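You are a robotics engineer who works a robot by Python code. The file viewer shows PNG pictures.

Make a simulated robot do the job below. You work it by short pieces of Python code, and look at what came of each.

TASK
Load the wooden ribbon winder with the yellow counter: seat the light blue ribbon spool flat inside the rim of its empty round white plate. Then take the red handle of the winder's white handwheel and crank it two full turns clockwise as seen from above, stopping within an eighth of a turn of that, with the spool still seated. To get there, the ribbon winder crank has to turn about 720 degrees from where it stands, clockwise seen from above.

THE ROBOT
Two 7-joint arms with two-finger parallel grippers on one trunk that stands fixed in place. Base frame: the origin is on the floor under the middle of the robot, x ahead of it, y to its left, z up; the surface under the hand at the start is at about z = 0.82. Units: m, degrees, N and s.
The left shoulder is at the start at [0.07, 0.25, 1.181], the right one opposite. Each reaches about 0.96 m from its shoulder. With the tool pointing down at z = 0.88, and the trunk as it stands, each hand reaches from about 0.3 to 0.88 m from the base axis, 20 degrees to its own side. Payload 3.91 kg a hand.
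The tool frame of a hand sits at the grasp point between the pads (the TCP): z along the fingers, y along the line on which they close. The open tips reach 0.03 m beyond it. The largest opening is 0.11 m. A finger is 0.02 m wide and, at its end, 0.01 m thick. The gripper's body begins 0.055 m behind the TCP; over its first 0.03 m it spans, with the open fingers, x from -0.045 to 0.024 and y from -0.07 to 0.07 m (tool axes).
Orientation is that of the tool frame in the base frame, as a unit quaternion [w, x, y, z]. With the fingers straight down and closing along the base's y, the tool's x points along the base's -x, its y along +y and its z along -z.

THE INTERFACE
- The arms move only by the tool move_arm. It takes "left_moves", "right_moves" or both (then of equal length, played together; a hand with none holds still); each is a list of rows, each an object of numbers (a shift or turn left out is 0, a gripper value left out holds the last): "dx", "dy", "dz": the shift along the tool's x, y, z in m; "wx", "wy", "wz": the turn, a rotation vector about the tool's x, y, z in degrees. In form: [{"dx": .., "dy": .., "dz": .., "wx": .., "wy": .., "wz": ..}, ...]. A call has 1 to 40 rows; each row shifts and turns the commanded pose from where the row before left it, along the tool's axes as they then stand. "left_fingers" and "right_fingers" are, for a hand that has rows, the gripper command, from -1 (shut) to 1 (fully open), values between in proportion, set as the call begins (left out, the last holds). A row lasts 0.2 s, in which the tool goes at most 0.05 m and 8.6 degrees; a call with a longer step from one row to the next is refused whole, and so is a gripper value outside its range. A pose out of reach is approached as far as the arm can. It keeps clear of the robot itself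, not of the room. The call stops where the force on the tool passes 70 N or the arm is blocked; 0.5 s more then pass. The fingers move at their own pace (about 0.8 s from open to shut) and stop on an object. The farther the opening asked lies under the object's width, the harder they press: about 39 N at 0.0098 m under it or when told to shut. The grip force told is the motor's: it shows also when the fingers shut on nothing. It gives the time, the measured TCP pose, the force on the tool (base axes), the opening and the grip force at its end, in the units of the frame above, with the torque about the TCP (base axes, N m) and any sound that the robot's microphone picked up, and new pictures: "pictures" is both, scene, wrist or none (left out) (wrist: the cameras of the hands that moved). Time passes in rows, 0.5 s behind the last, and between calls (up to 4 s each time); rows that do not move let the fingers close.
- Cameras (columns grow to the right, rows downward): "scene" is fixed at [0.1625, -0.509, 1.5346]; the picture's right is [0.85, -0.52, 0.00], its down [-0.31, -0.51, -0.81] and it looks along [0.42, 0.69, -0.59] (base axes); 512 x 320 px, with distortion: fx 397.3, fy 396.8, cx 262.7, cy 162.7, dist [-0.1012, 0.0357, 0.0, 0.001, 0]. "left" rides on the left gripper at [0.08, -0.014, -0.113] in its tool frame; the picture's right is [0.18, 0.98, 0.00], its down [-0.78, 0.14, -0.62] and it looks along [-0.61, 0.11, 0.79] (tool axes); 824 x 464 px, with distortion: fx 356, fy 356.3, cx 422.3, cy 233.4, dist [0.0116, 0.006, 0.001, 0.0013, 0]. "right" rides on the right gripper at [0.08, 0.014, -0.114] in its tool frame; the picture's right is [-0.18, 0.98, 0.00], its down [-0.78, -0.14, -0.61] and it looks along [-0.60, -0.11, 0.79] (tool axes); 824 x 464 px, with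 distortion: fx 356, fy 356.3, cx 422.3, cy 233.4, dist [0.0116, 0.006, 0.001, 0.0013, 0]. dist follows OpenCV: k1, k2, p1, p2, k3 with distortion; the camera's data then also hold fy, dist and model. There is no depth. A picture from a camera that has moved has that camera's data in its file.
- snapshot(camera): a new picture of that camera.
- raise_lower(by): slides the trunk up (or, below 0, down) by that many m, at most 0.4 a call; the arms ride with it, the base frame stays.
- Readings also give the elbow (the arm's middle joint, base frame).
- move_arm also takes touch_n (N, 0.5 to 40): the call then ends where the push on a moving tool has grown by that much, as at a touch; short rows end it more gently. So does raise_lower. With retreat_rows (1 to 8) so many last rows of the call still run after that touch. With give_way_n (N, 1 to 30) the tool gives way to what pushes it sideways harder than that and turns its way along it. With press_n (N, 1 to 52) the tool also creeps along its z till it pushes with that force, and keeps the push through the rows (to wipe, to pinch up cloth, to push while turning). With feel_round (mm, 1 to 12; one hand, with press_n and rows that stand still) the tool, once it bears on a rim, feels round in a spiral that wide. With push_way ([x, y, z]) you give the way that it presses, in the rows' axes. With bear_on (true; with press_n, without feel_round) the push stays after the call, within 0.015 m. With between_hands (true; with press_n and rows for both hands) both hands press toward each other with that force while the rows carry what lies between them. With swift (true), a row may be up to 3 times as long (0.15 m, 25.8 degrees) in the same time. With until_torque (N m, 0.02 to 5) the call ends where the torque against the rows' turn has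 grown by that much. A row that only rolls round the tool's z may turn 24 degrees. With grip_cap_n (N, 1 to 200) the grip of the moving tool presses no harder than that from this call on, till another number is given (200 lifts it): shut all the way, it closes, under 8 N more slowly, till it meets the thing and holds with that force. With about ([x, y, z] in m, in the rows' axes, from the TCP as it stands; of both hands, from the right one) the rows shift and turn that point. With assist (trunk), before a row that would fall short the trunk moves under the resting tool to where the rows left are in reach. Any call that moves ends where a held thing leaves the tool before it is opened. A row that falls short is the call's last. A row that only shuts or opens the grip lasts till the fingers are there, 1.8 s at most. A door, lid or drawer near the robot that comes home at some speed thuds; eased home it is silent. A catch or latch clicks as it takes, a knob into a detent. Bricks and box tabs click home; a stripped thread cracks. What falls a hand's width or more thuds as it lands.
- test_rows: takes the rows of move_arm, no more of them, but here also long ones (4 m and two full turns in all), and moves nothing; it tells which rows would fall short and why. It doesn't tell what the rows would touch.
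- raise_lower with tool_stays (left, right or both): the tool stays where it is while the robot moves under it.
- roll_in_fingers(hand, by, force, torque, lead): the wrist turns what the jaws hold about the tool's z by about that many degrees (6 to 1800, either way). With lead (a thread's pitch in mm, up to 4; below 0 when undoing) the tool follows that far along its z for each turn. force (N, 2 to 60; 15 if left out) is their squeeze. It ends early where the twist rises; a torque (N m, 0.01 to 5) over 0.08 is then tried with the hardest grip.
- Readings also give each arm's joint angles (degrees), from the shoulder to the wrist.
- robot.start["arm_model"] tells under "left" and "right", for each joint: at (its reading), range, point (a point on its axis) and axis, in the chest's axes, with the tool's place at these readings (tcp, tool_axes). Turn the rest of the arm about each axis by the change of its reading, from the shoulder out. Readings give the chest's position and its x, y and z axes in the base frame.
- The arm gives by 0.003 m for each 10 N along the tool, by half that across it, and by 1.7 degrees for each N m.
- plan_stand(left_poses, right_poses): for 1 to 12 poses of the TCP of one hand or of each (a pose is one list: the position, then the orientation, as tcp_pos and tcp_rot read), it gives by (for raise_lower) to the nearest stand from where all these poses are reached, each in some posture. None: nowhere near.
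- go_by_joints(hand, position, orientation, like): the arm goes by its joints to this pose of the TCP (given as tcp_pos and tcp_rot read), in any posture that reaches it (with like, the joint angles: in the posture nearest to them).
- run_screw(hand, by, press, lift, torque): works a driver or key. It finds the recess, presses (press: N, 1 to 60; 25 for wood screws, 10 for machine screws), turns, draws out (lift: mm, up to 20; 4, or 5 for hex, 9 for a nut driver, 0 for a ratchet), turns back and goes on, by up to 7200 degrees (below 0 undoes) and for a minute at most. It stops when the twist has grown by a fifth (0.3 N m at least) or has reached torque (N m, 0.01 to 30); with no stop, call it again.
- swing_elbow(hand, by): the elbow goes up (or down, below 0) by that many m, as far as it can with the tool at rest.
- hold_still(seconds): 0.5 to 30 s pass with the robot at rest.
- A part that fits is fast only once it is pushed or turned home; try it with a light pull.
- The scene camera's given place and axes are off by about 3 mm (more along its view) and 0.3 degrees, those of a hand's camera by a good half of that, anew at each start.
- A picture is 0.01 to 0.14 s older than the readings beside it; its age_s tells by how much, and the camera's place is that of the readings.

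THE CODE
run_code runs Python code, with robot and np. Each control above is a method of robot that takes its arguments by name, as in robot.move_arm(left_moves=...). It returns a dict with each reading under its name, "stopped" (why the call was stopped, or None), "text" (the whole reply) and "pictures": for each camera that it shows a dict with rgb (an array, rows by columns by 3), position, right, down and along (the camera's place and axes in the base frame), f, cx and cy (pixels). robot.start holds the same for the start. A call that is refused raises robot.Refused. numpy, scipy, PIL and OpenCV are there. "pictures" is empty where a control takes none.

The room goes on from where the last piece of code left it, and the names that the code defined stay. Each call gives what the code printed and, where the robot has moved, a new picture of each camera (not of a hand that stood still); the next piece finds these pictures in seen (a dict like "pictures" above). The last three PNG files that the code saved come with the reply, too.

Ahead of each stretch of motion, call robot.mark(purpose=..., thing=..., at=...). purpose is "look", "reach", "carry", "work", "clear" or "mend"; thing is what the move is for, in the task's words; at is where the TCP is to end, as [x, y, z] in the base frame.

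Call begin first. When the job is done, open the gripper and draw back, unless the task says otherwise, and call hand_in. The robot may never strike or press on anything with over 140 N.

Request:
begin()

```text
The code runs in /workdir/runs/start0.
clock: 0.0
left_tcp_pos: [0.617, 0.3187, 1.1641]
left_tcp_rot: [0.0, -0.001, 1.0, 0.001]
left_force: [-0.5, -0.3, 0.1]
left_ft_torque: [-0.01, 0.0, 0.0]
left_gripper_width: 0.1102
left_gripper_force: 0.0
left_joint angles: [92.0, 47.4, -66.0, 90.1, 91.4, -115.3, 43.3]
left_elbow: [0.3551, 0.5339, 1.1984]
right_tcp_pos: [0.6584, -0.2141, 1.127]
right_tcp_rot: [0.0, 0.0, 1.0, -0.001]
right_force: [0.0, 0.3, -0.2]
right_ft_torque: [0.01, -0.01, 0.0]
right_gripper_width: 0.1101
right_gripper_force: 0.1
right_joint angles: [85.5, 32.7, -61.4, 83.7, 82.5, -115.4, 48.3]
right_elbow: [0.4157, -0.4497, 1.1651]
trunk travel left (down, up): [-0.616, 0.324]
chest position: [0.0052, 0.0007, 1.1796]
chest axes: [[1.0, -0.0002, -0.0045], [0.0002, 1.0, -0.0004], [0.0045, 0.0004, 1.0]]
at 0 s; pictures: scene, right, left
```

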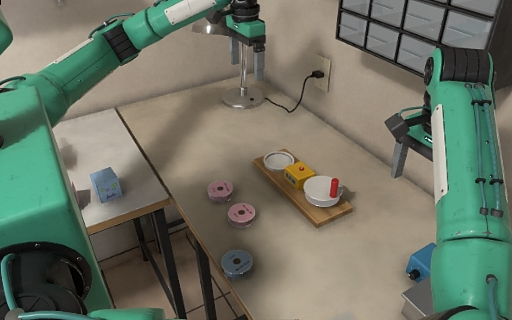

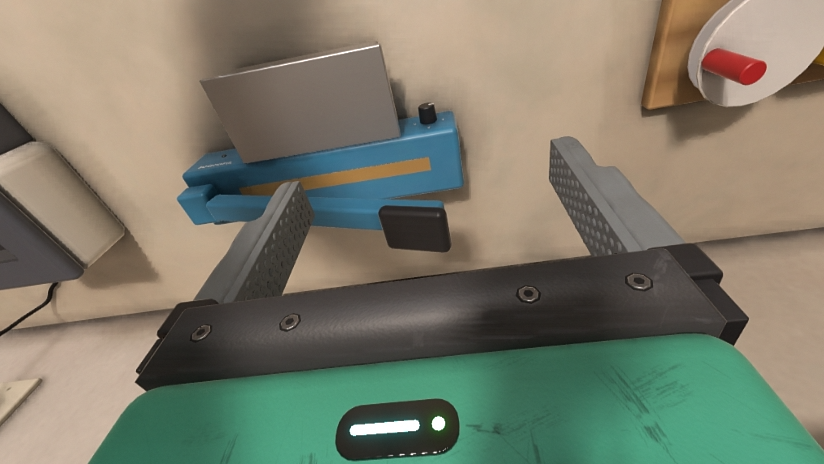

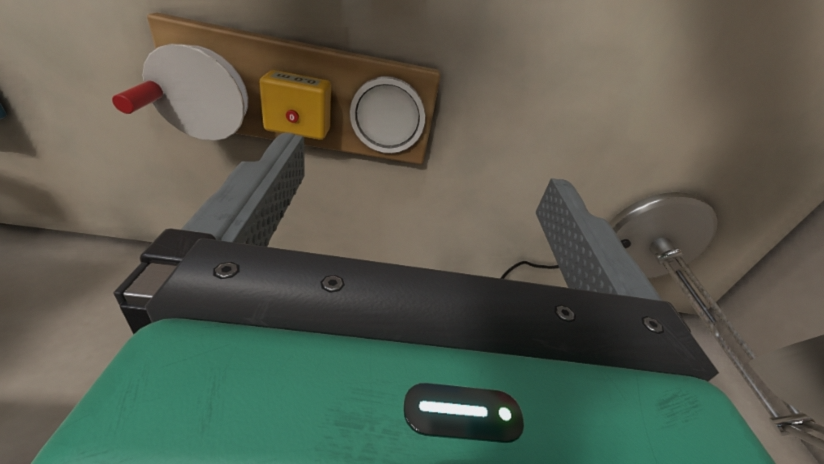

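```python
import cv2, json
from PIL import Image
print(robot.start.keys())
P=robot.start['pictures']
for k,v in P.items():
    print(k,{a:(b if a!='rgb' else b.shape) for a,b in v.items()})
print(robot.start['arm_model'])
def crop(pic,x0,y0,x1,y1,s,name):
    im=Image.fromarray(np.asarray(pic['rgb']).astype(np.uint8)).crop((x0,y0,x1,y1)).resize((int((x1-x0)*s),int((y1-y0)*s)),Image.BICUBIC)
    im.save(name)
crop(P['scene'],190,130,370,290,6,'a.png')
crop(P['left'],100,0,460,190,3.5,'b.png')
crop(P['right'],624,0,824,140,5,'c.png')
```

```text
dict_keys(['stopped', 'text', 'clock', 'left_tcp_pos', 'left_tcp_rot', 'left_force', 'left_ft_torque', 'left_gripper_width', 'left_gripper_force', 'left_joint angles', 'left_elbow', 'right_tcp_pos', 'right_tcp_rot', 'right_force', 'right_ft_torque', 'right_gripper_width', 'right_gripper_force', 'right_joint angles', 'right_elbow', 'trunk travel left (down, up)', 'chest position', 'chest axes', 'pictures', 'arm_model'])
scene {'position': array([ 0.1625, -0.509 ,  1.5346]), 'right': array([ 0.8546, -0.5193,  0.    ]), 'down': array([-0.3071, -0.5054, -0.8064]), 'along': array([ 0.4188,  0.6891, -0.5914]), 'f': 397.3, 'cx': 262.7, 'cy': 162.7, 'fy': 396.8, 'dist': array([-0.1012,  0.0357,  0.    ,  0.001 ,  0.    ]), 'model': 'radial', 'age_s': 0.05, 'rgb': (320, 512, 3)}
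right {'position': array([ 0.5794, -0.1997,  1.2407]), 'right': array([ 1.787e-01,  9.839e-01, -4.000e-04]), 'down': array([ 0.7752, -0.1405,  0.616 ]), 'along': array([ 0.606 , -0.1105, -0.7879]), 'f': 356.0, 'cx': 422.3, 'cy': 233.4, 'fy': 356.3, 'dist': array([0.0116, 0.006 , 0.001 , 0.0013, 0.    ]), 'model': 'radial', 'age_s': 0.034, 'rgb': (464, 824, 3)}
left {'position': array([0.5367, 0.306 , 1.2777]), 'right': array([-1.775e-01,  9.842e-01, -5.000e-04]), 'down': array([0.7767, 0.1404, 0.6139]), 'along': array([ 0.6043,  0.1086, -0.7893]), 'f': 356.0, 'cx': 422.3, 'cy': 233.4, 'fy': 356.3, 'dist': array([0.0116, 0.006 , 0.001 , 0.0013, 0.    ]), 'model': 'radial', 'age_s': 0.044, 'rgb': (464, 824, 3)}
{'left': {'at': [91.97, 47.36, -66.02, 90.1, 91.36, -115.29, 43.29], 'range': [[-66.0, 170.0], [-23.0, 147.0], [-147.0, 147.0], [2.0, 144.0], [-164.0, 164.0], [-115.0, 115.0], [-172.0, 172.0]], 'point': [[0.0647, 0.1739, 0.0007], [0.0647, 0.2495, 0.0007], [0.146, 0.3378, 0.0039], [0.3486, 0.5314, 0.02], [0.4397, 0.4726, 0.0717], [0.6044, 0.3165, 0.1803], [0.6048, 0.3166, 0.1254]], 'axis': [[0.0, -1.0, -0.0004], [-0.0388, -0.0004, 0.9992], [-0.6769, -0.7356, -0.0266], [0.3342, -0.275, -0.9015], [-0.6546, 0.6204, -0.4319], [-0.6858, -0.7277, -0.0059], [-0.0078, -0.0007, 1.0]], 'slides': [False, False, False, False, False, False, False], 'tcp': [0.6059, 0.3167, -0.0096], 'tool_axes': [[-1.0, 0.0002, -0.0078], [0.0002, 1.0, 0.0007], [0.0078, 0.0007, -1.0]]}, 'right': {'at': [85.51, 32.7, -61.4, 83.67, 82.55, -115.36, 48.27], 'range': [[-66.0, 170.0], [-23.0, 147.0], [-147.0, 147.0], [2.0, 144.0], [-164.0, 164.0], [-115.0, 115.0], [-172.0, 172.0]], 'point': [[0.0647, -0.1749, 0.0006], [0.0647, -0.2505, 0.0005], [0.1654, -0.3153, -0.007], [0.4106, -0.4518, -0.0156], [0.4969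, -0.3843, 0.0335], [0.6473, -0.2146, 0.1424], [0.6478, -0.2146, 0.0874]], 'axis': [[0.0, -1.0, -0.0004], [-0.0739, 0.0004, -0.9973], [0.8392, -0.5402, -0.0624], [-0.193, -0.4032, 0.8945], [0.5978, 0.6746, 0.4331], [0.7464, -0.6654, 0.0062], [0.0082, -0.0001, -1.0]], 'slides': [False, False, False, False, False, False, False], 'tcp': [0.6489, -0.2146, -0.0476], 'tool_axes': [[-1.0, -0.0002, -0.0082], [-0.0002, 1.0, -0.0001], [0.0082, -0.0001, -1.0]]}}
at 0 s; pictures: a.png, b.png, c.png
```

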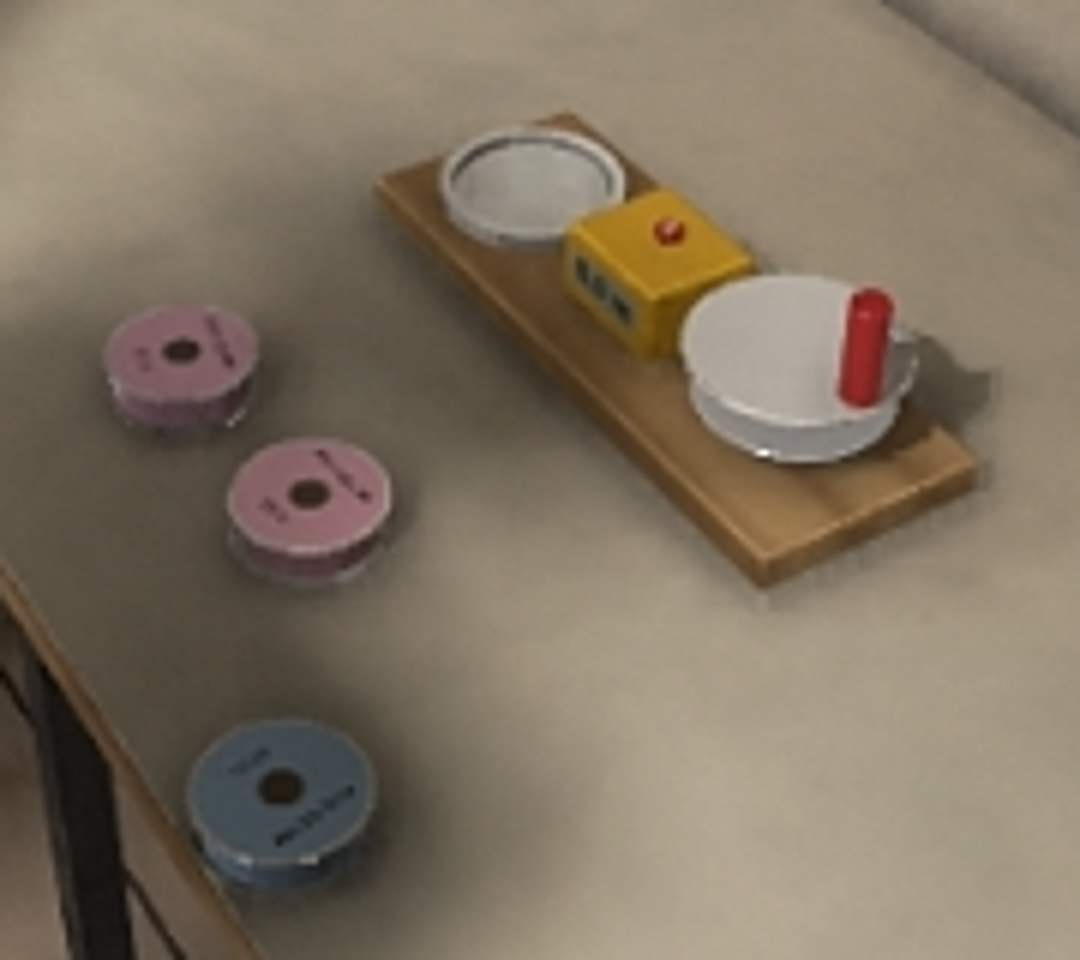

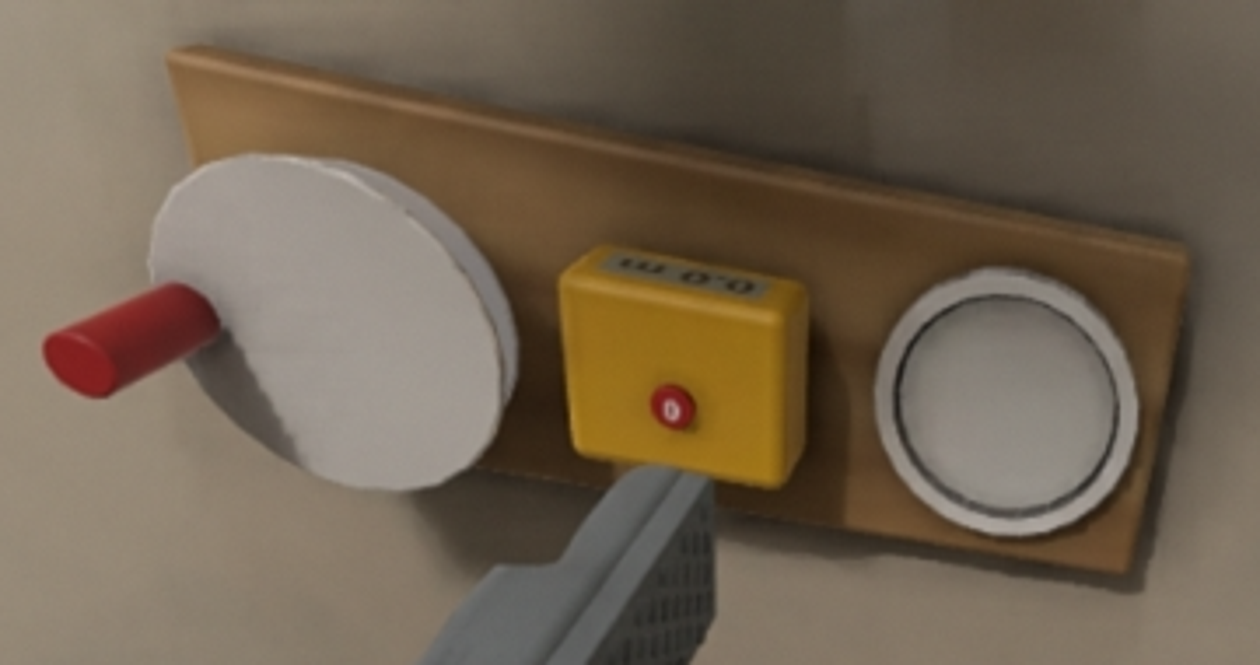

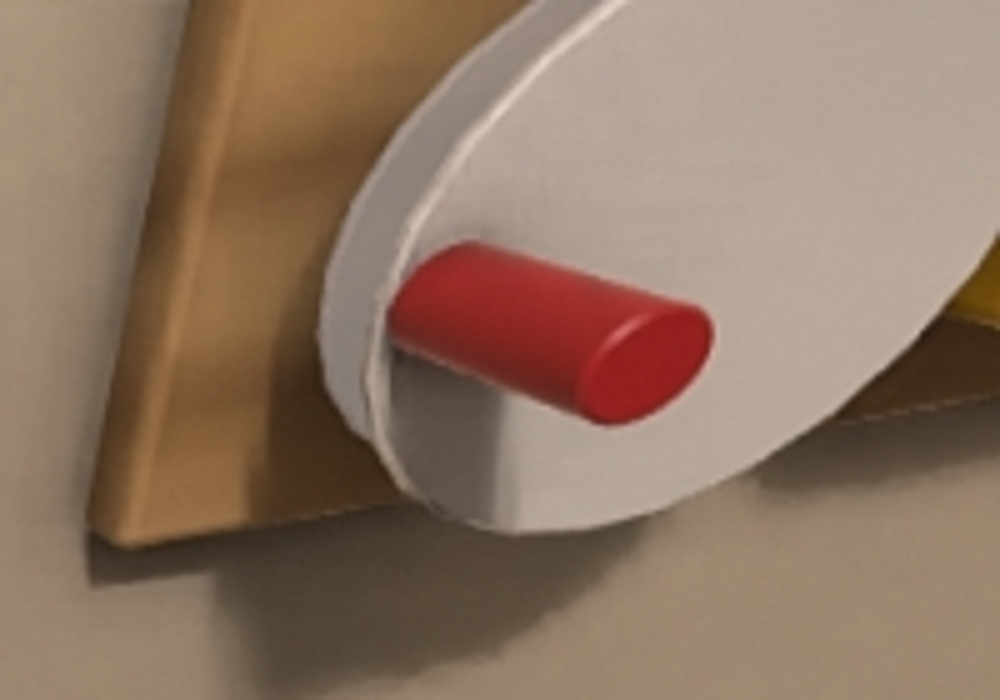

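```python
from scipy.spatial.transform import Rotation as Rot
from scipy.optimize import least_squares
np.set_printoptions(precision=4,suppress=True)
def Kof(c): return np.array([[c['f'],0,c['cx']],[0,c.get('fy',c['f']),c['cy']],[0,0,1.]])
def Rof(c):
    R=np.array([c['right'],c['down'],c['along']],float)
    u,s,vt=np.linalg.svd(R); return u@vt
def ray(c,u,v):
    n=cv2.undistortPoints(np.array([[[u,v]]],float),Kof(c),np.array(c['dist'],float))[0,0]
    d=Rof(c).T@np.array([n[0],n[1],1.]); return np.array(c['position'],float),d/np.linalg.norm(d)
def proj(c,X):
    X=np.atleast_2d(X).astype(float)
    Xc=(X-np.array(c['position']))@Rof(c).T
    return cv2.projectPoints(Xc,np.zeros(3),np.zeros(3),Kof(c),np.array(c['dist'],float))[0][:,0]
def onz(c,u,v,z):
    o,d=ray(c,u,v); return o+d*(z-o[2])/d[2]
def tri(obs):
    A=np.zeros((3,3));b=np.zeros(3)
    rs=[ray(*o) for o in obs]
    for o,d in rs:
        M=np.eye(3)-np.outer(d,d);A+=M;b+=M@o
    X=np.linalg.solve(A,b)
    return X,[float(np.linalg.norm(np.cross(X-o,d))) for o,d in rs]
S,L,R_=P['scene'],P['left'],P['right']
s=lambda x,y:(S,190+(x+.5)/6-.5,130+(y+.5)/6-.5)
l=lambda x,y:(L,100+(x+.5)/3.5-.5,(y+.5)/3.5-.5)
r=lambda x,y:(R_,624+(x+.5)/5-.5,(y+.5)/5-.5)
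print('handle top',tri([s(873,300),l(80,362),r(645,365)]))
print('handle top LR',tri([l(80,362),r(645,365)]))
print('button',tri([s(669,228),l(672,409)]))
print('plate',tri([s(533,182),l(1006,402)]))
print('board corner near left',tri([s(376,184),l(1188,255)]))
print('board corner far left',tri([s(567,113),l(1128,572)]))
print('board corner near right',tri([s(764,560),l(168,56)]))
print('board corner far right',tri([s(977,460),r(128,545)]))
print('wheel',tri([s(800,349),l(325,322)]))
for z in (0.82,0.835,0.845,0.85):
    print(z,onz(*s(282,787),z),onz(*s(309,494),z),onz(*s(181,350),z), np.linalg.norm(onz(*s(188,797),z)-onz(*s(377,785),z)))
```

```text
handle top (array([0.7012, 0.0437, 0.9322]), [0.0025724197460956838, 0.0034131503462251364, 0.0021936895334607673])
handle top LR (array([0.7   , 0.045 , 0.9326]), [0.0024577539773465843, 0.0024577539773465258])
button (array([0.7065, 0.1843, 0.8754]), [0.001250843013282566, 0.0012508430132827176])
plate (array([0.6996, 0.2893, 0.8387]), [0.002727772868632438, 0.002727772868632544])
board corner near left (array([0.6422, 0.3442, 0.826 ]), [0.001434986307253411, 0.0014349863072534038])
board corner far left (array([0.7604, 0.3454, 0.8273]), [0.0004930494046569483, 0.0004930494046571581])
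board corner near right (array([0.6428, 0.0246, 0.8301]), [0.0018038819234034303, 0.0018038819234033896])
board corner far right (array([0.7665, 0.0309, 0.8243]), [0.0017773105632024248, 0.0017773105632022666])
wheel (array([0.6987, 0.0806, 0.8789]), [0.003175043685737596, 0.0031750436857375785])
0.82 [0.4203 0.0304 0.82  ] [0.5076 0.1674 0.82  ] [0.5035 0.2839 0.82  ] 0.0719429313665232
0.835 [0.4149 0.0191 0.835 ] [0.5004 0.1532 0.835 ] [0.4963 0.2673 0.835 ] 0.07043279426814968
0.845 [0.4113 0.0115 0.845 ] [0.4955 0.1437 0.845 ] [0.4915 0.2562 0.845 ] 0.06942603620256714
0.85 [0.4095 0.0077 0.85  ] [0.4931 0.139  0.85  ] [0.4891 0.2507 0.85  ] 0.06892265716977587
at 0 s; pictures: none, as the robot has not moved
```

```python
crop(P['scene'],255,140,310,180,18,'a.png')
crop(P['left'],340,65,445,170,9,'b.png')
crop(P['scene'],212,242,262,287,20,'c.png')
```

```text
at 0 s; pictures: a.png, b.png, c.png
```

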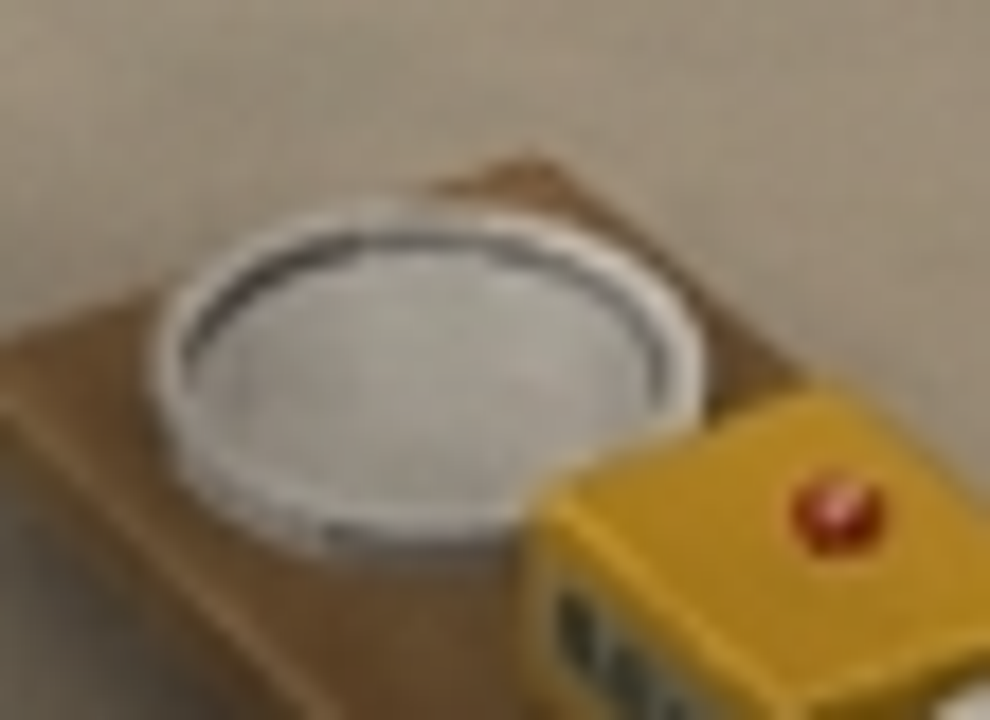

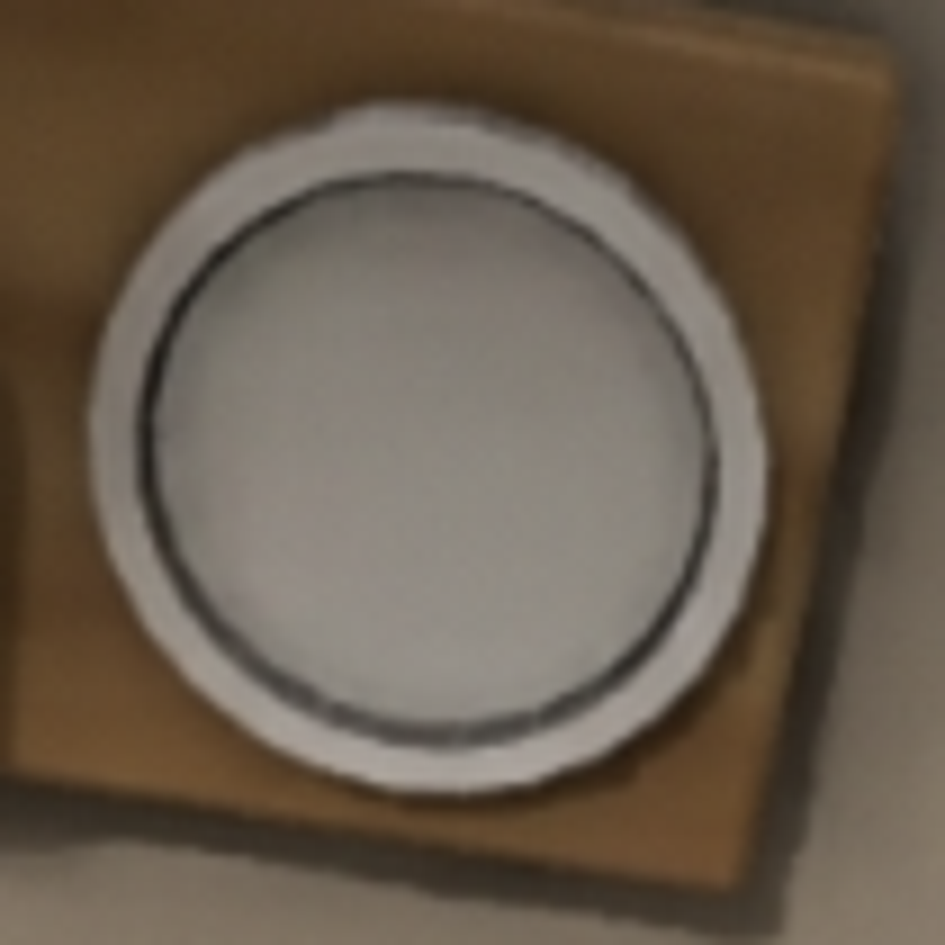

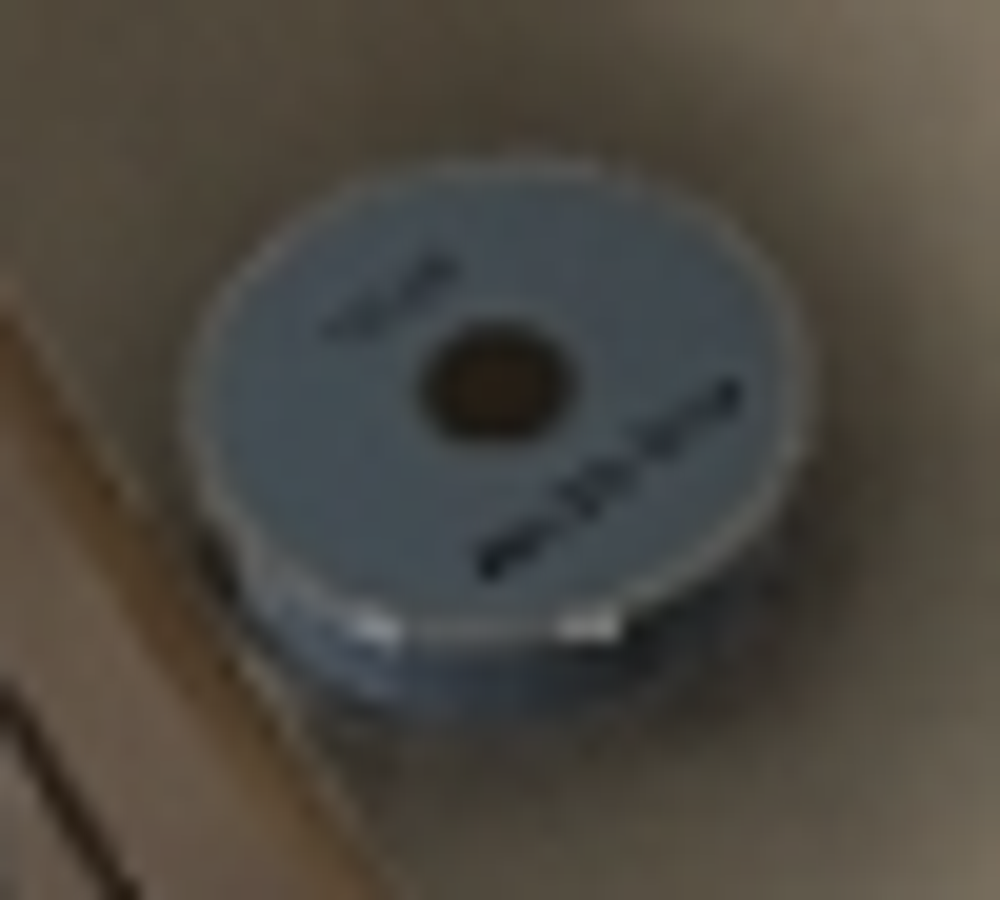

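```python
def px(x0,y0,s_): return lambda x,y:(x0+(x+.5)/s_-.5,y0+(y+.5)/s_-.5)
def circ_on(c,pts,z):
    Q=np.array([onz(c,u,v,z)[:2] for u,v in pts])
    f=least_squares(lambda p:np.linalg.norm(Q-p[:2],axis=1)-p[2],[*Q.mean(0),.03])
    return f.x,f.fun.std()
a=px(340,65,9)
outer=[a(*p) for p in [(88,420),(400,105),(768,480),(450,796),(180,220),(690,250),(680,690),(190,680)]]
inner=[a(*p) for p in [(138,430),(410,170),(720,470),(450,746),(215,245),(640,275),(650,660),(225,640)]]
b=px(255,140,18)
souter=[b(*p) for p in [(150,370),(420,198),(706,370),(430,535),(240,245),(620,255)]]
for z in (0.835,0.84,0.845,0.85):
    print(z,circ_on(L,outer,z),circ_on(L,inner,z),circ_on(S,souter,z))
c=px(212,242,20)
sp=[c(*p) for p in [(182,410),(520,152),(818,380),(480,645),(280,228),(730,222),(740,548),(255,560)]]
for z in (0.835,0.84,0.845,0.85): print(z,circ_on(S,sp,z))
crop(P['scene'],200,172,265,235,15,'c.png')
crop(P['scene'],295,165,365,235,14,'a.png')
```

```text
0.835 (array([0.7017, 0.2909, 0.0474]), np.float64(0.0006795161237424144)) (array([0.7014, 0.2909, 0.0404]), np.float64(0.0004060296592702079)) (array([0.7059, 0.295 , 0.047 ]), np.float64(0.0008977846041325876))
0.84 (array([0.6999, 0.291 , 0.0469]), np.float64(0.0006718414442332611)) (array([0.6995, 0.2911, 0.0399]), np.float64(0.00040144382620862644)) (array([0.7021, 0.2893, 0.0466]), np.float64(0.0008913681904381138))
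0.845 (array([0.698 , 0.2912, 0.0464]), np.float64(0.0006641667647240693)) (array([0.6977, 0.2913, 0.0394]), np.float64(0.000396857993147087)) (array([0.6982, 0.2835, 0.0463]), np.float64(0.0008849517767436335))
0.85 (array([0.6961, 0.2914, 0.0458]), np.float64(0.000656492085214895)) (array([0.6958, 0.2914, 0.039 ]), np.float64(0.00039227216008551086)) (array([0.6943, 0.2778, 0.046 ]), np.float64(0.000878535363049141))
0.835 (array([0.4144, 0.0184, 0.0353]), np.float64(0.00017175525425852789))
0.84 (array([0.4126, 0.0146, 0.035 ]), np.float64(0.00017052772957114678))
0.845 (array([0.4108, 0.0108, 0.0348]), np.float64(0.00016930020488377265))
0.85 (array([0.409 , 0.0071, 0.0345]), np.float64(0.00016807268019640675))
at 0 s; pictures: c.png, a.png
```

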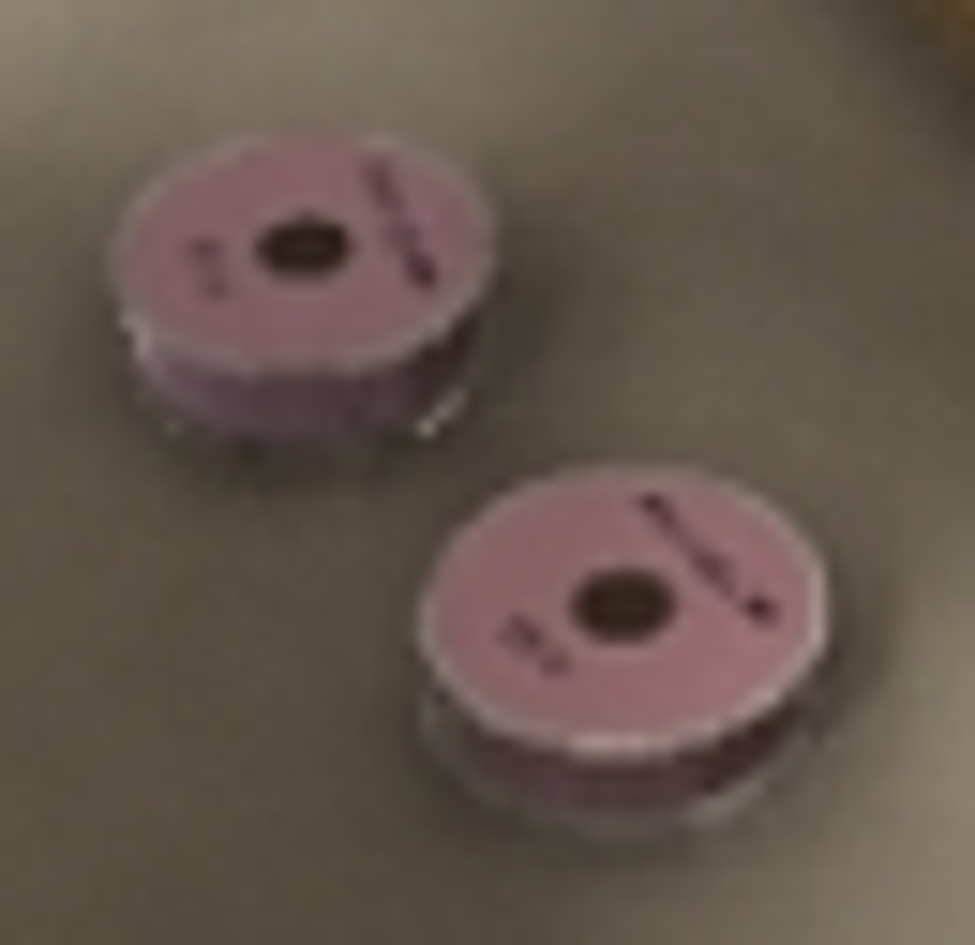

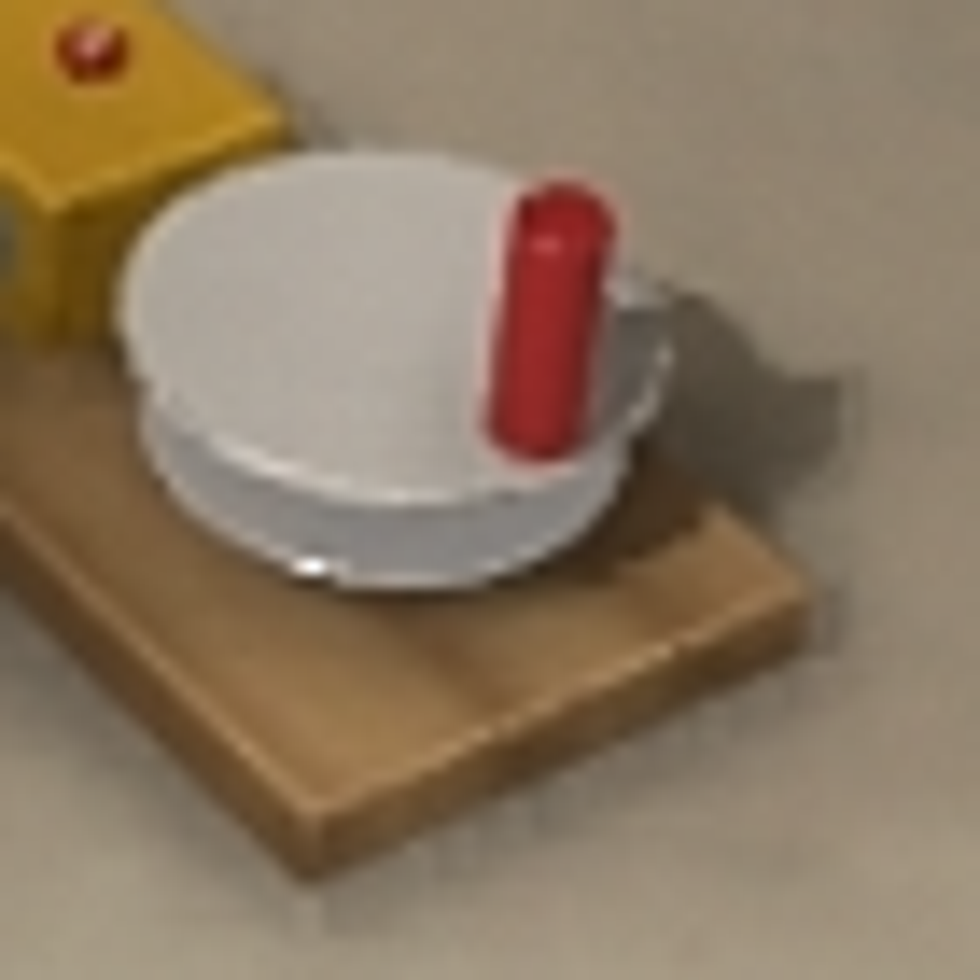

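```python
def q2R(q): return Rot.from_quat([q[1],q[2],q[3],q[0]])
def R2q(R):
    q=R.as_quat(); return [q[3],q[0],q[1],q[2]]
DOWN=Rot.from_matrix(np.diag([-1.,1,-1]))
def yawR(a): return Rot.from_euler('z',a,degrees=True)*DOWN
def rows_from(p0,R0,poses):
    rows=[];p=np.array(p0,float);R=R0
    for p1,R1 in poses:
        d=R.inv().apply(np.array(p1)-p); w=(R.inv()*R1).as_rotvec(degrees=True)
        rows.append(dict(zip(['dx','dy','dz','wx','wy','wz'],map(float,[*d,*w]))))
        p=np.array(p1,float);R=R1
    return rows
def bez(ctrl,R0,R1,n):
    from math import comb
    ctrl=np.array(ctrl,float);k=len(ctrl)-1
    T=np.linspace(0,1,400)
    C=sum(comb(k,i)*((1-T)**(k-i)*T**i)[:,None]*ctrl[i] for i in range(k+1))
    sl=np.r_[0,np.cumsum(np.linalg.norm(np.diff(C,axis=0),axis=1))]
    out=[];rv=(R0.inv()*R1).as_rotvec()
    for j in range(1,n+1):
        t=j/n; e=0.25*t+0.75*(3*t*t-2*t**3)
        out.append((np.array([np.interp(e*sl[-1],sl,C[:,i]) for i in range(3)]),R0*Rot.from_rotvec(rv*e)))
    return out
st=robot.start
def pose(h='left'): return np.array(st[h+'_tcp_pos'],float),q2R(st[h+'_tcp_rot'])
p0,R0=pose()
tst=[([0.412,0.013,0.95],DOWN),([0.412,0.013,0.855],DOWN),([0.412,0.013,0.95],DOWN),([0.70,0.29,0.95],DOWN),([0.70,0.29,0.872],DOWN),([0.70,0.29,1.0],DOWN),([0.70,0.044,1.0],DOWN),([0.70,0.044,0.925],DOWN),([0.66,0.085,0.925],DOWN),([0.70,0.125,0.925],DOWN),([0.745,0.085,0.925],DOWN),([0.73,0.055,0.925],DOWN)]
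print(robot.test_rows(left_moves=rows_from(p0,R0,tst))['text'])
```

```text
every row is in reach
at 0 s; pictures: scene
```

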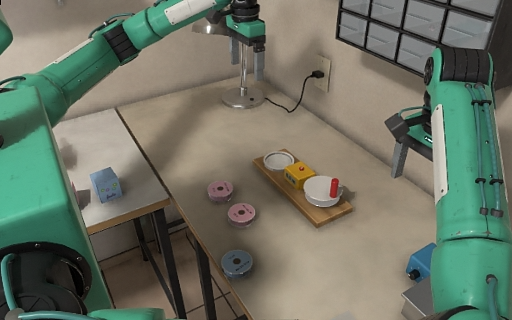

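```python
robot.mark(purpose='reach',thing='light blue ribbon spool',at=[0.412,0.014,0.92])
p0,R0=pose()
tgt=np.array([0.412,0.014,0.92])
path=bez([p0,[0.43,0.04,1.07],tgt],R0,DOWN,15)
rows=rows_from(p0,R0,path)
print(max(np.linalg.norm([r_['dx'],r_['dy'],r_['dz']]) for r_ in rows))
st=robot.move_arm(left_moves=rows,left_fingers=0.8)
print(st['text'])
```

```text
0.04212903027039929
clock: 4.1
left_tcp_pos: [0.4106, 0.0128, 0.9208]
left_tcp_rot: [0.0, -0.001, 1.0, 0.001]
left_force: [0.0, 0.0, 0.1]
left_ft_torque: [-0.01, 0.0, 0.0]
left_gripper_width: 0.099
left_gripper_force: 0.0
left_joint angles: [82.8, 21.9, -94.5, 120.7, 80.5, -87.2, 99.3]
left_elbow: [0.4459, 0.3799, 1.1367]
right_tcp_pos: [0.6578, -0.215, 1.1276]
right_tcp_rot: [-0.001, 0.0, 1.0, 0.0]
right_force: [-1.0, 0.1, -0.7]
right_ft_torque: [0.0, -0.01, -0.01]
right_gripper_width: 0.1101
right_gripper_force: 0.0
right_joint angles: [85.4, 32.8, -61.7, 83.7, 82.6, -115.1, 48.3]
right_elbow: [0.4152, -0.4528, 1.1645]
left joints allow a turn about the tool's z of: [270.0, -70.0]
trunk travel left (down, up): [-0.616, 0.324]
chest position: [0.0053, -0.0012, 1.1834]
chest axes: [[1.0, 0.0, -0.0043], [0.0, 1.0, 0.0006], [0.0043, -0.0006, 1.0]]
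at 4 s; pictures: scene, left
```

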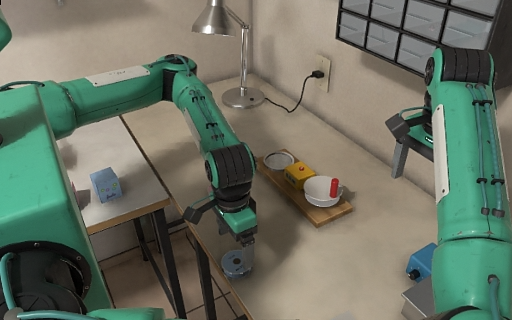

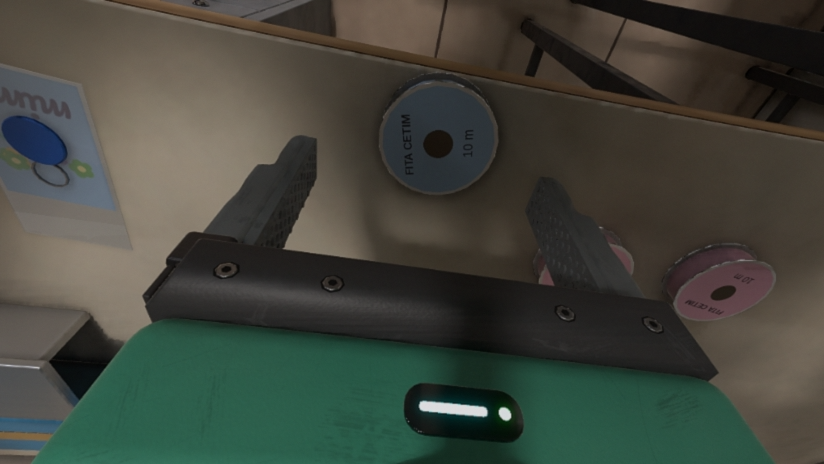

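```python
L1=seen['left'];S1=seen['scene']
def cropg(pic,x0,y0,x1,y1,s,name,g=1.6):
    im=Image.fromarray(np.clip(np.asarray(pic['rgb']).astype(float)*g,0,255).astype(np.uint8)).crop((x0,y0,x1,y1)).resize((int((x1-x0)*s),int((y1-y0)*s)),Image.BICUBIC)
    im.save(name)
cropg(L1,368,60,508,205,7,'a.png',2.2)
cropg(L1,650,230,790,330,7,'b.png',2.2)
print({a:b for a,b in L1.items() if a!='rgb'})
```

```text
{'position': array([ 0.3293, -0.0003,  1.0345]), 'right': array([-0.1791,  0.9838, -0.0005]), 'down': array([0.7761, 0.1416, 0.6144]), 'along': array([ 0.6046,  0.1097, -0.789 ]), 'f': 356.0, 'cx': 422.3, 'cy': 233.4, 'fy': 356.3, 'dist': array([0.0116, 0.006 , 0.001 , 0.0013, 0.    ]), 'model': 'radial', 'age_s': 0.032}
at 4 s; pictures: a.png, b.png
```

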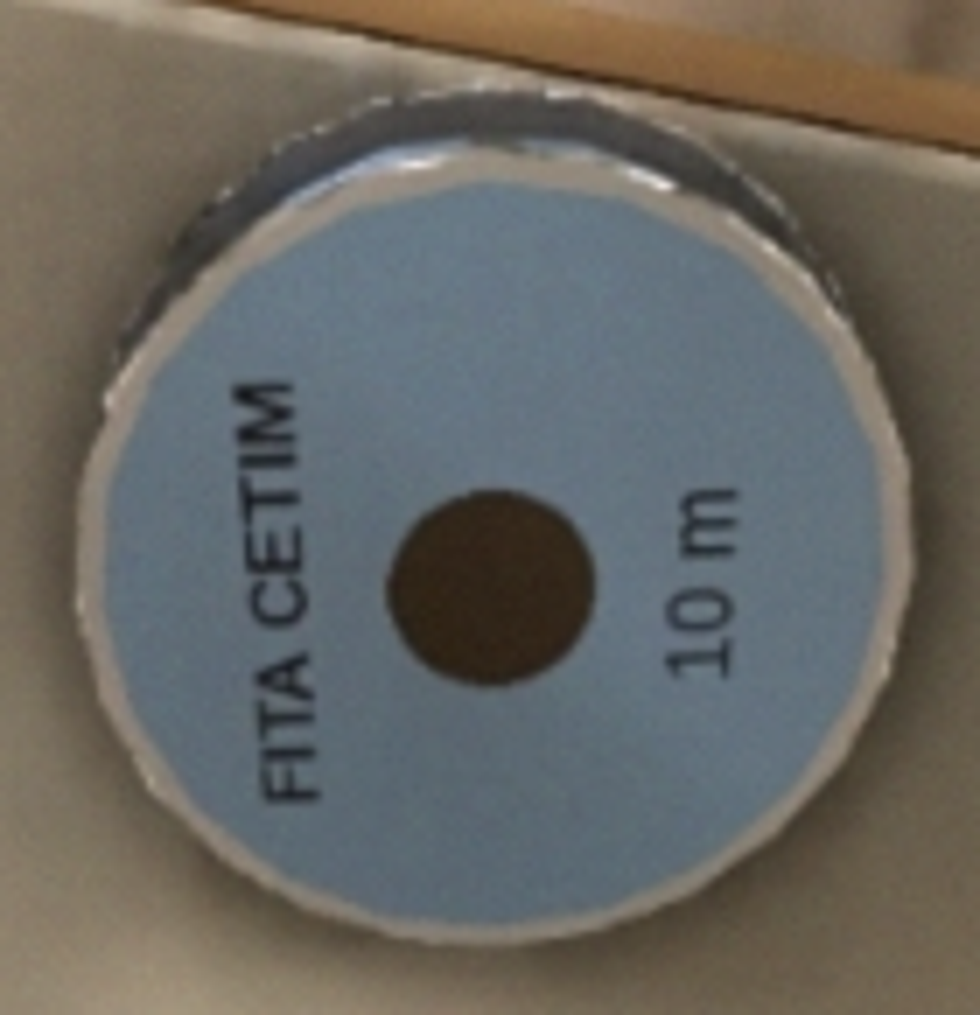

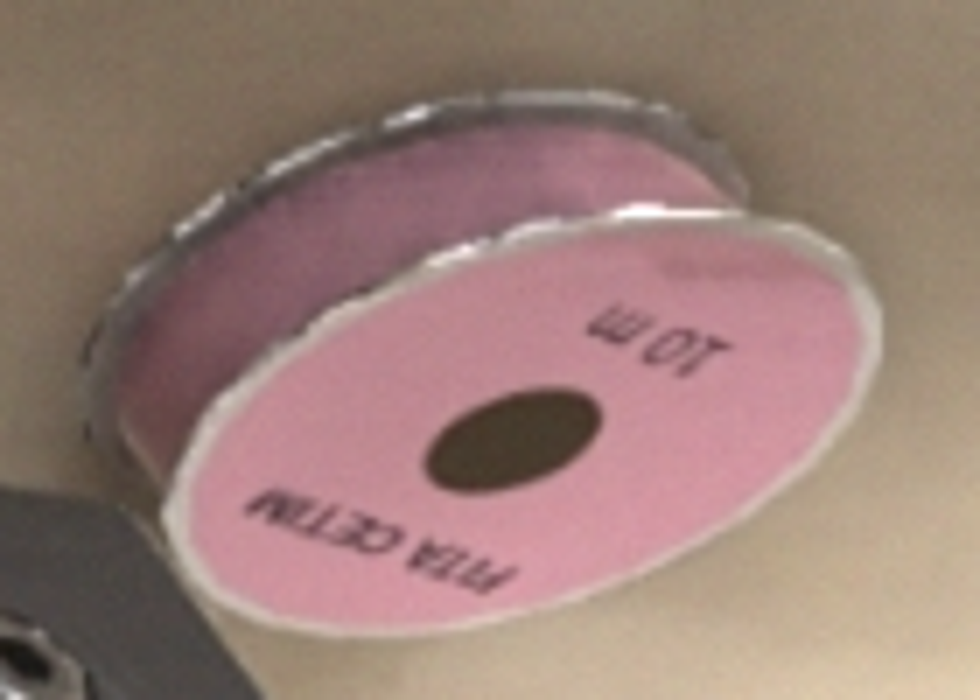

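```python
a=px(368,60,7);c=px(212,242,20);b=px(650,230,7);d=px(200,172,15)
print(tri([(L1,*a(491,588)),(S,*c(498,385))]))
print(tri([(L1,*b(512,440)),(S,*d(303,247))]))
top=[a(*p) for p in [(77,590),(500,148),(914,540),(480,946),(150,785),(790,265),(790,808),(200,275)]]
for z in (0.835,0.84,0.845):
    f=circ_on(L1,top,z)[0];print(z,f)
    bot=[a(*p) for p in [(480,86),(380,100),(660,118),(225,192),(780,210)]]
    g=least_squares(lambda zz:[np.linalg.norm(onz(L1,*p,zz[0])[:2]-f[:2])-f[2] for p in bot],[0.81]);print(' bottom',g.x,g.fun)
    ptop=[b(*p) for p in [(165,520),(370,637),(650,560),(882,330),(700,208),(440,262),(260,365),(800,452)]]
    f=circ_on(L1,ptop,z);print(' pink',f);f=f[0]
    bot=[b(*p) for p in [(550,90),(400,108),(280,160),(190,220),(670,105),(100,330)]]
    g=least_squares(lambda zz:[np.linalg.norm(onz(L1,*p,zz[0])[:2]-f[:2])-f[2] for p in bot],[0.81]);print(' bottom',g.x,g.fun)
p0,R0=pose()
for sy in (-1,1):
    print(proj(L1,[p0+R0.apply([sx*0.01,sy*0.0495,0.03]) for sx in (-1,0,1)]))
cropg(L1,240,110,620,270,3,'a.png',2.2)
```

```text
(array([0.4175, 0.0253, 0.8269]), [1.248679982173777e-05, 1.2486799821654435e-05])
(array([0.4925, 0.2628, 0.8414]), [0.002275983214054231, 0.002275983214053927])
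0.835 [0.4141 0.0243 0.0352]
 bottom [0.8155] [-0.0001  0.0001  0.0002 -0.0002 -0.    ]
 pink (array([0.4976, 0.2737, 0.0348]), np.float64(0.0006984985325629306))
 bottom [0.8152] [ 0.0004  0.0009 -0.     -0.0006  0.0012 -0.0012]
0.84 [0.412  0.0236 0.0343]
 bottom [0.821] [-0.0001  0.0001  0.0002 -0.0002 -0.    ]
 pink (array([0.4934, 0.2669, 0.0339]), np.float64(0.0006809923036766259))
 bottom [0.8207] [ 0.0004  0.0009 -0.     -0.0006  0.0012 -0.0011]
0.845 [0.4099 0.023  0.0334]
 bottom [0.8265] [-0.0001  0.0001  0.0002 -0.0002 -0.    ]
 pink (array([0.4892, 0.26  , 0.0331]), np.float64(0.0006634860747903408))
 bottom [0.8262] [ 0.0004  0.0009 -0.     -0.0006  0.0012 -0.0011]
[[309.861  184.6277]
 [309.543  165.3242]
 [309.1922 144.4794]]
[[514.6576 215.977 ]
 [521.7132 198.9864]
 [529.3058 180.7279]]
at 4 s; pictures: a.png
```

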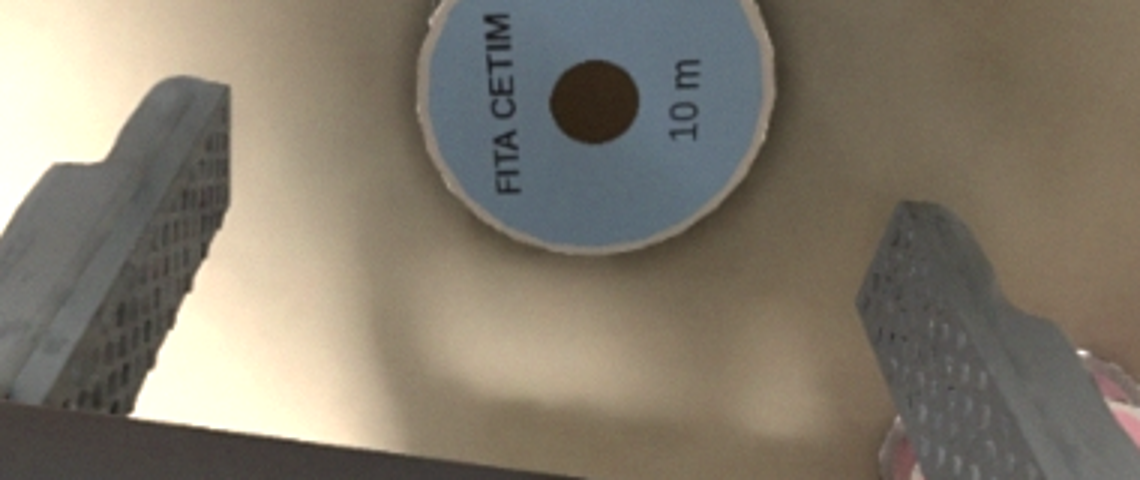

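```python
def multi(items,name,g=2.0):
    ims=[Image.fromarray(np.clip(np.asarray(p['rgb']).astype(float)*gg,0,255).astype(np.uint8)).crop((x0,y0,x0+w,y0+h)).resize((w*s_,h*s_),Image.BICUBIC) for p,x0,y0,w,h,s_,gg in items]
    W=sum(i.width for i in ims);H=max(i.height for i in ims);o=Image.new('RGB',(W,H));x=0
    for i in ims:o.paste(i,(x,0));x+=i.width
    o.save(name)
multi([(L1,270,120,70,80,8,2.2),(L1,510,160,70,80,8,2.2)],'a.png')
multi([(R_,260,165,70,80,8,1.2),(R_,535,120,70,80,8,1.2)],'b.png')
multi([(S1,205,200,70,80,8,2.0),(S,375,115,70,80,8,1.2)],'c.png')
pr,Rr=np.array(robot.start['right_tcp_pos']),q2R(robot.start['right_tcp_rot'])
for sy in (-1,1):
    print('R',proj(R_,[pr+Rr.apply([sx*0.01,sy*0.055,0.03]) for sx in (-1,1)]))
    print('S right',(proj(S,[pr+Rr.apply([sx*0.01,sy*0.055,0.03]) for sx in (-1,1)])-[375,115]+.5)*8+[560,0])
    print('S1 left',(proj(S,[p0+R0.apply([sx*0.01,sy*0.0595,0.03]) for sx in (-1,1)])-[205,200]+.5)*8)
```

```text
R [[315.6116 213.6611]
 [299.8115 178.2073]]
S right [[1170.9811  757.6777]
 [1108.3608  793.6047]]
S1 left [[389.7077 511.0461]
 [321.5851 543.2329]]
R [[544.8421 177.9629]
 [546.3127 136.7119]]
S right [[772.4897 477.2627]
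 [710.5168 505.9   ]]
S1 left [[175.6473 224.7889]
 [111.7999 251.4641]]
at 4 s; pictures: a.png, b.png, c.png
```

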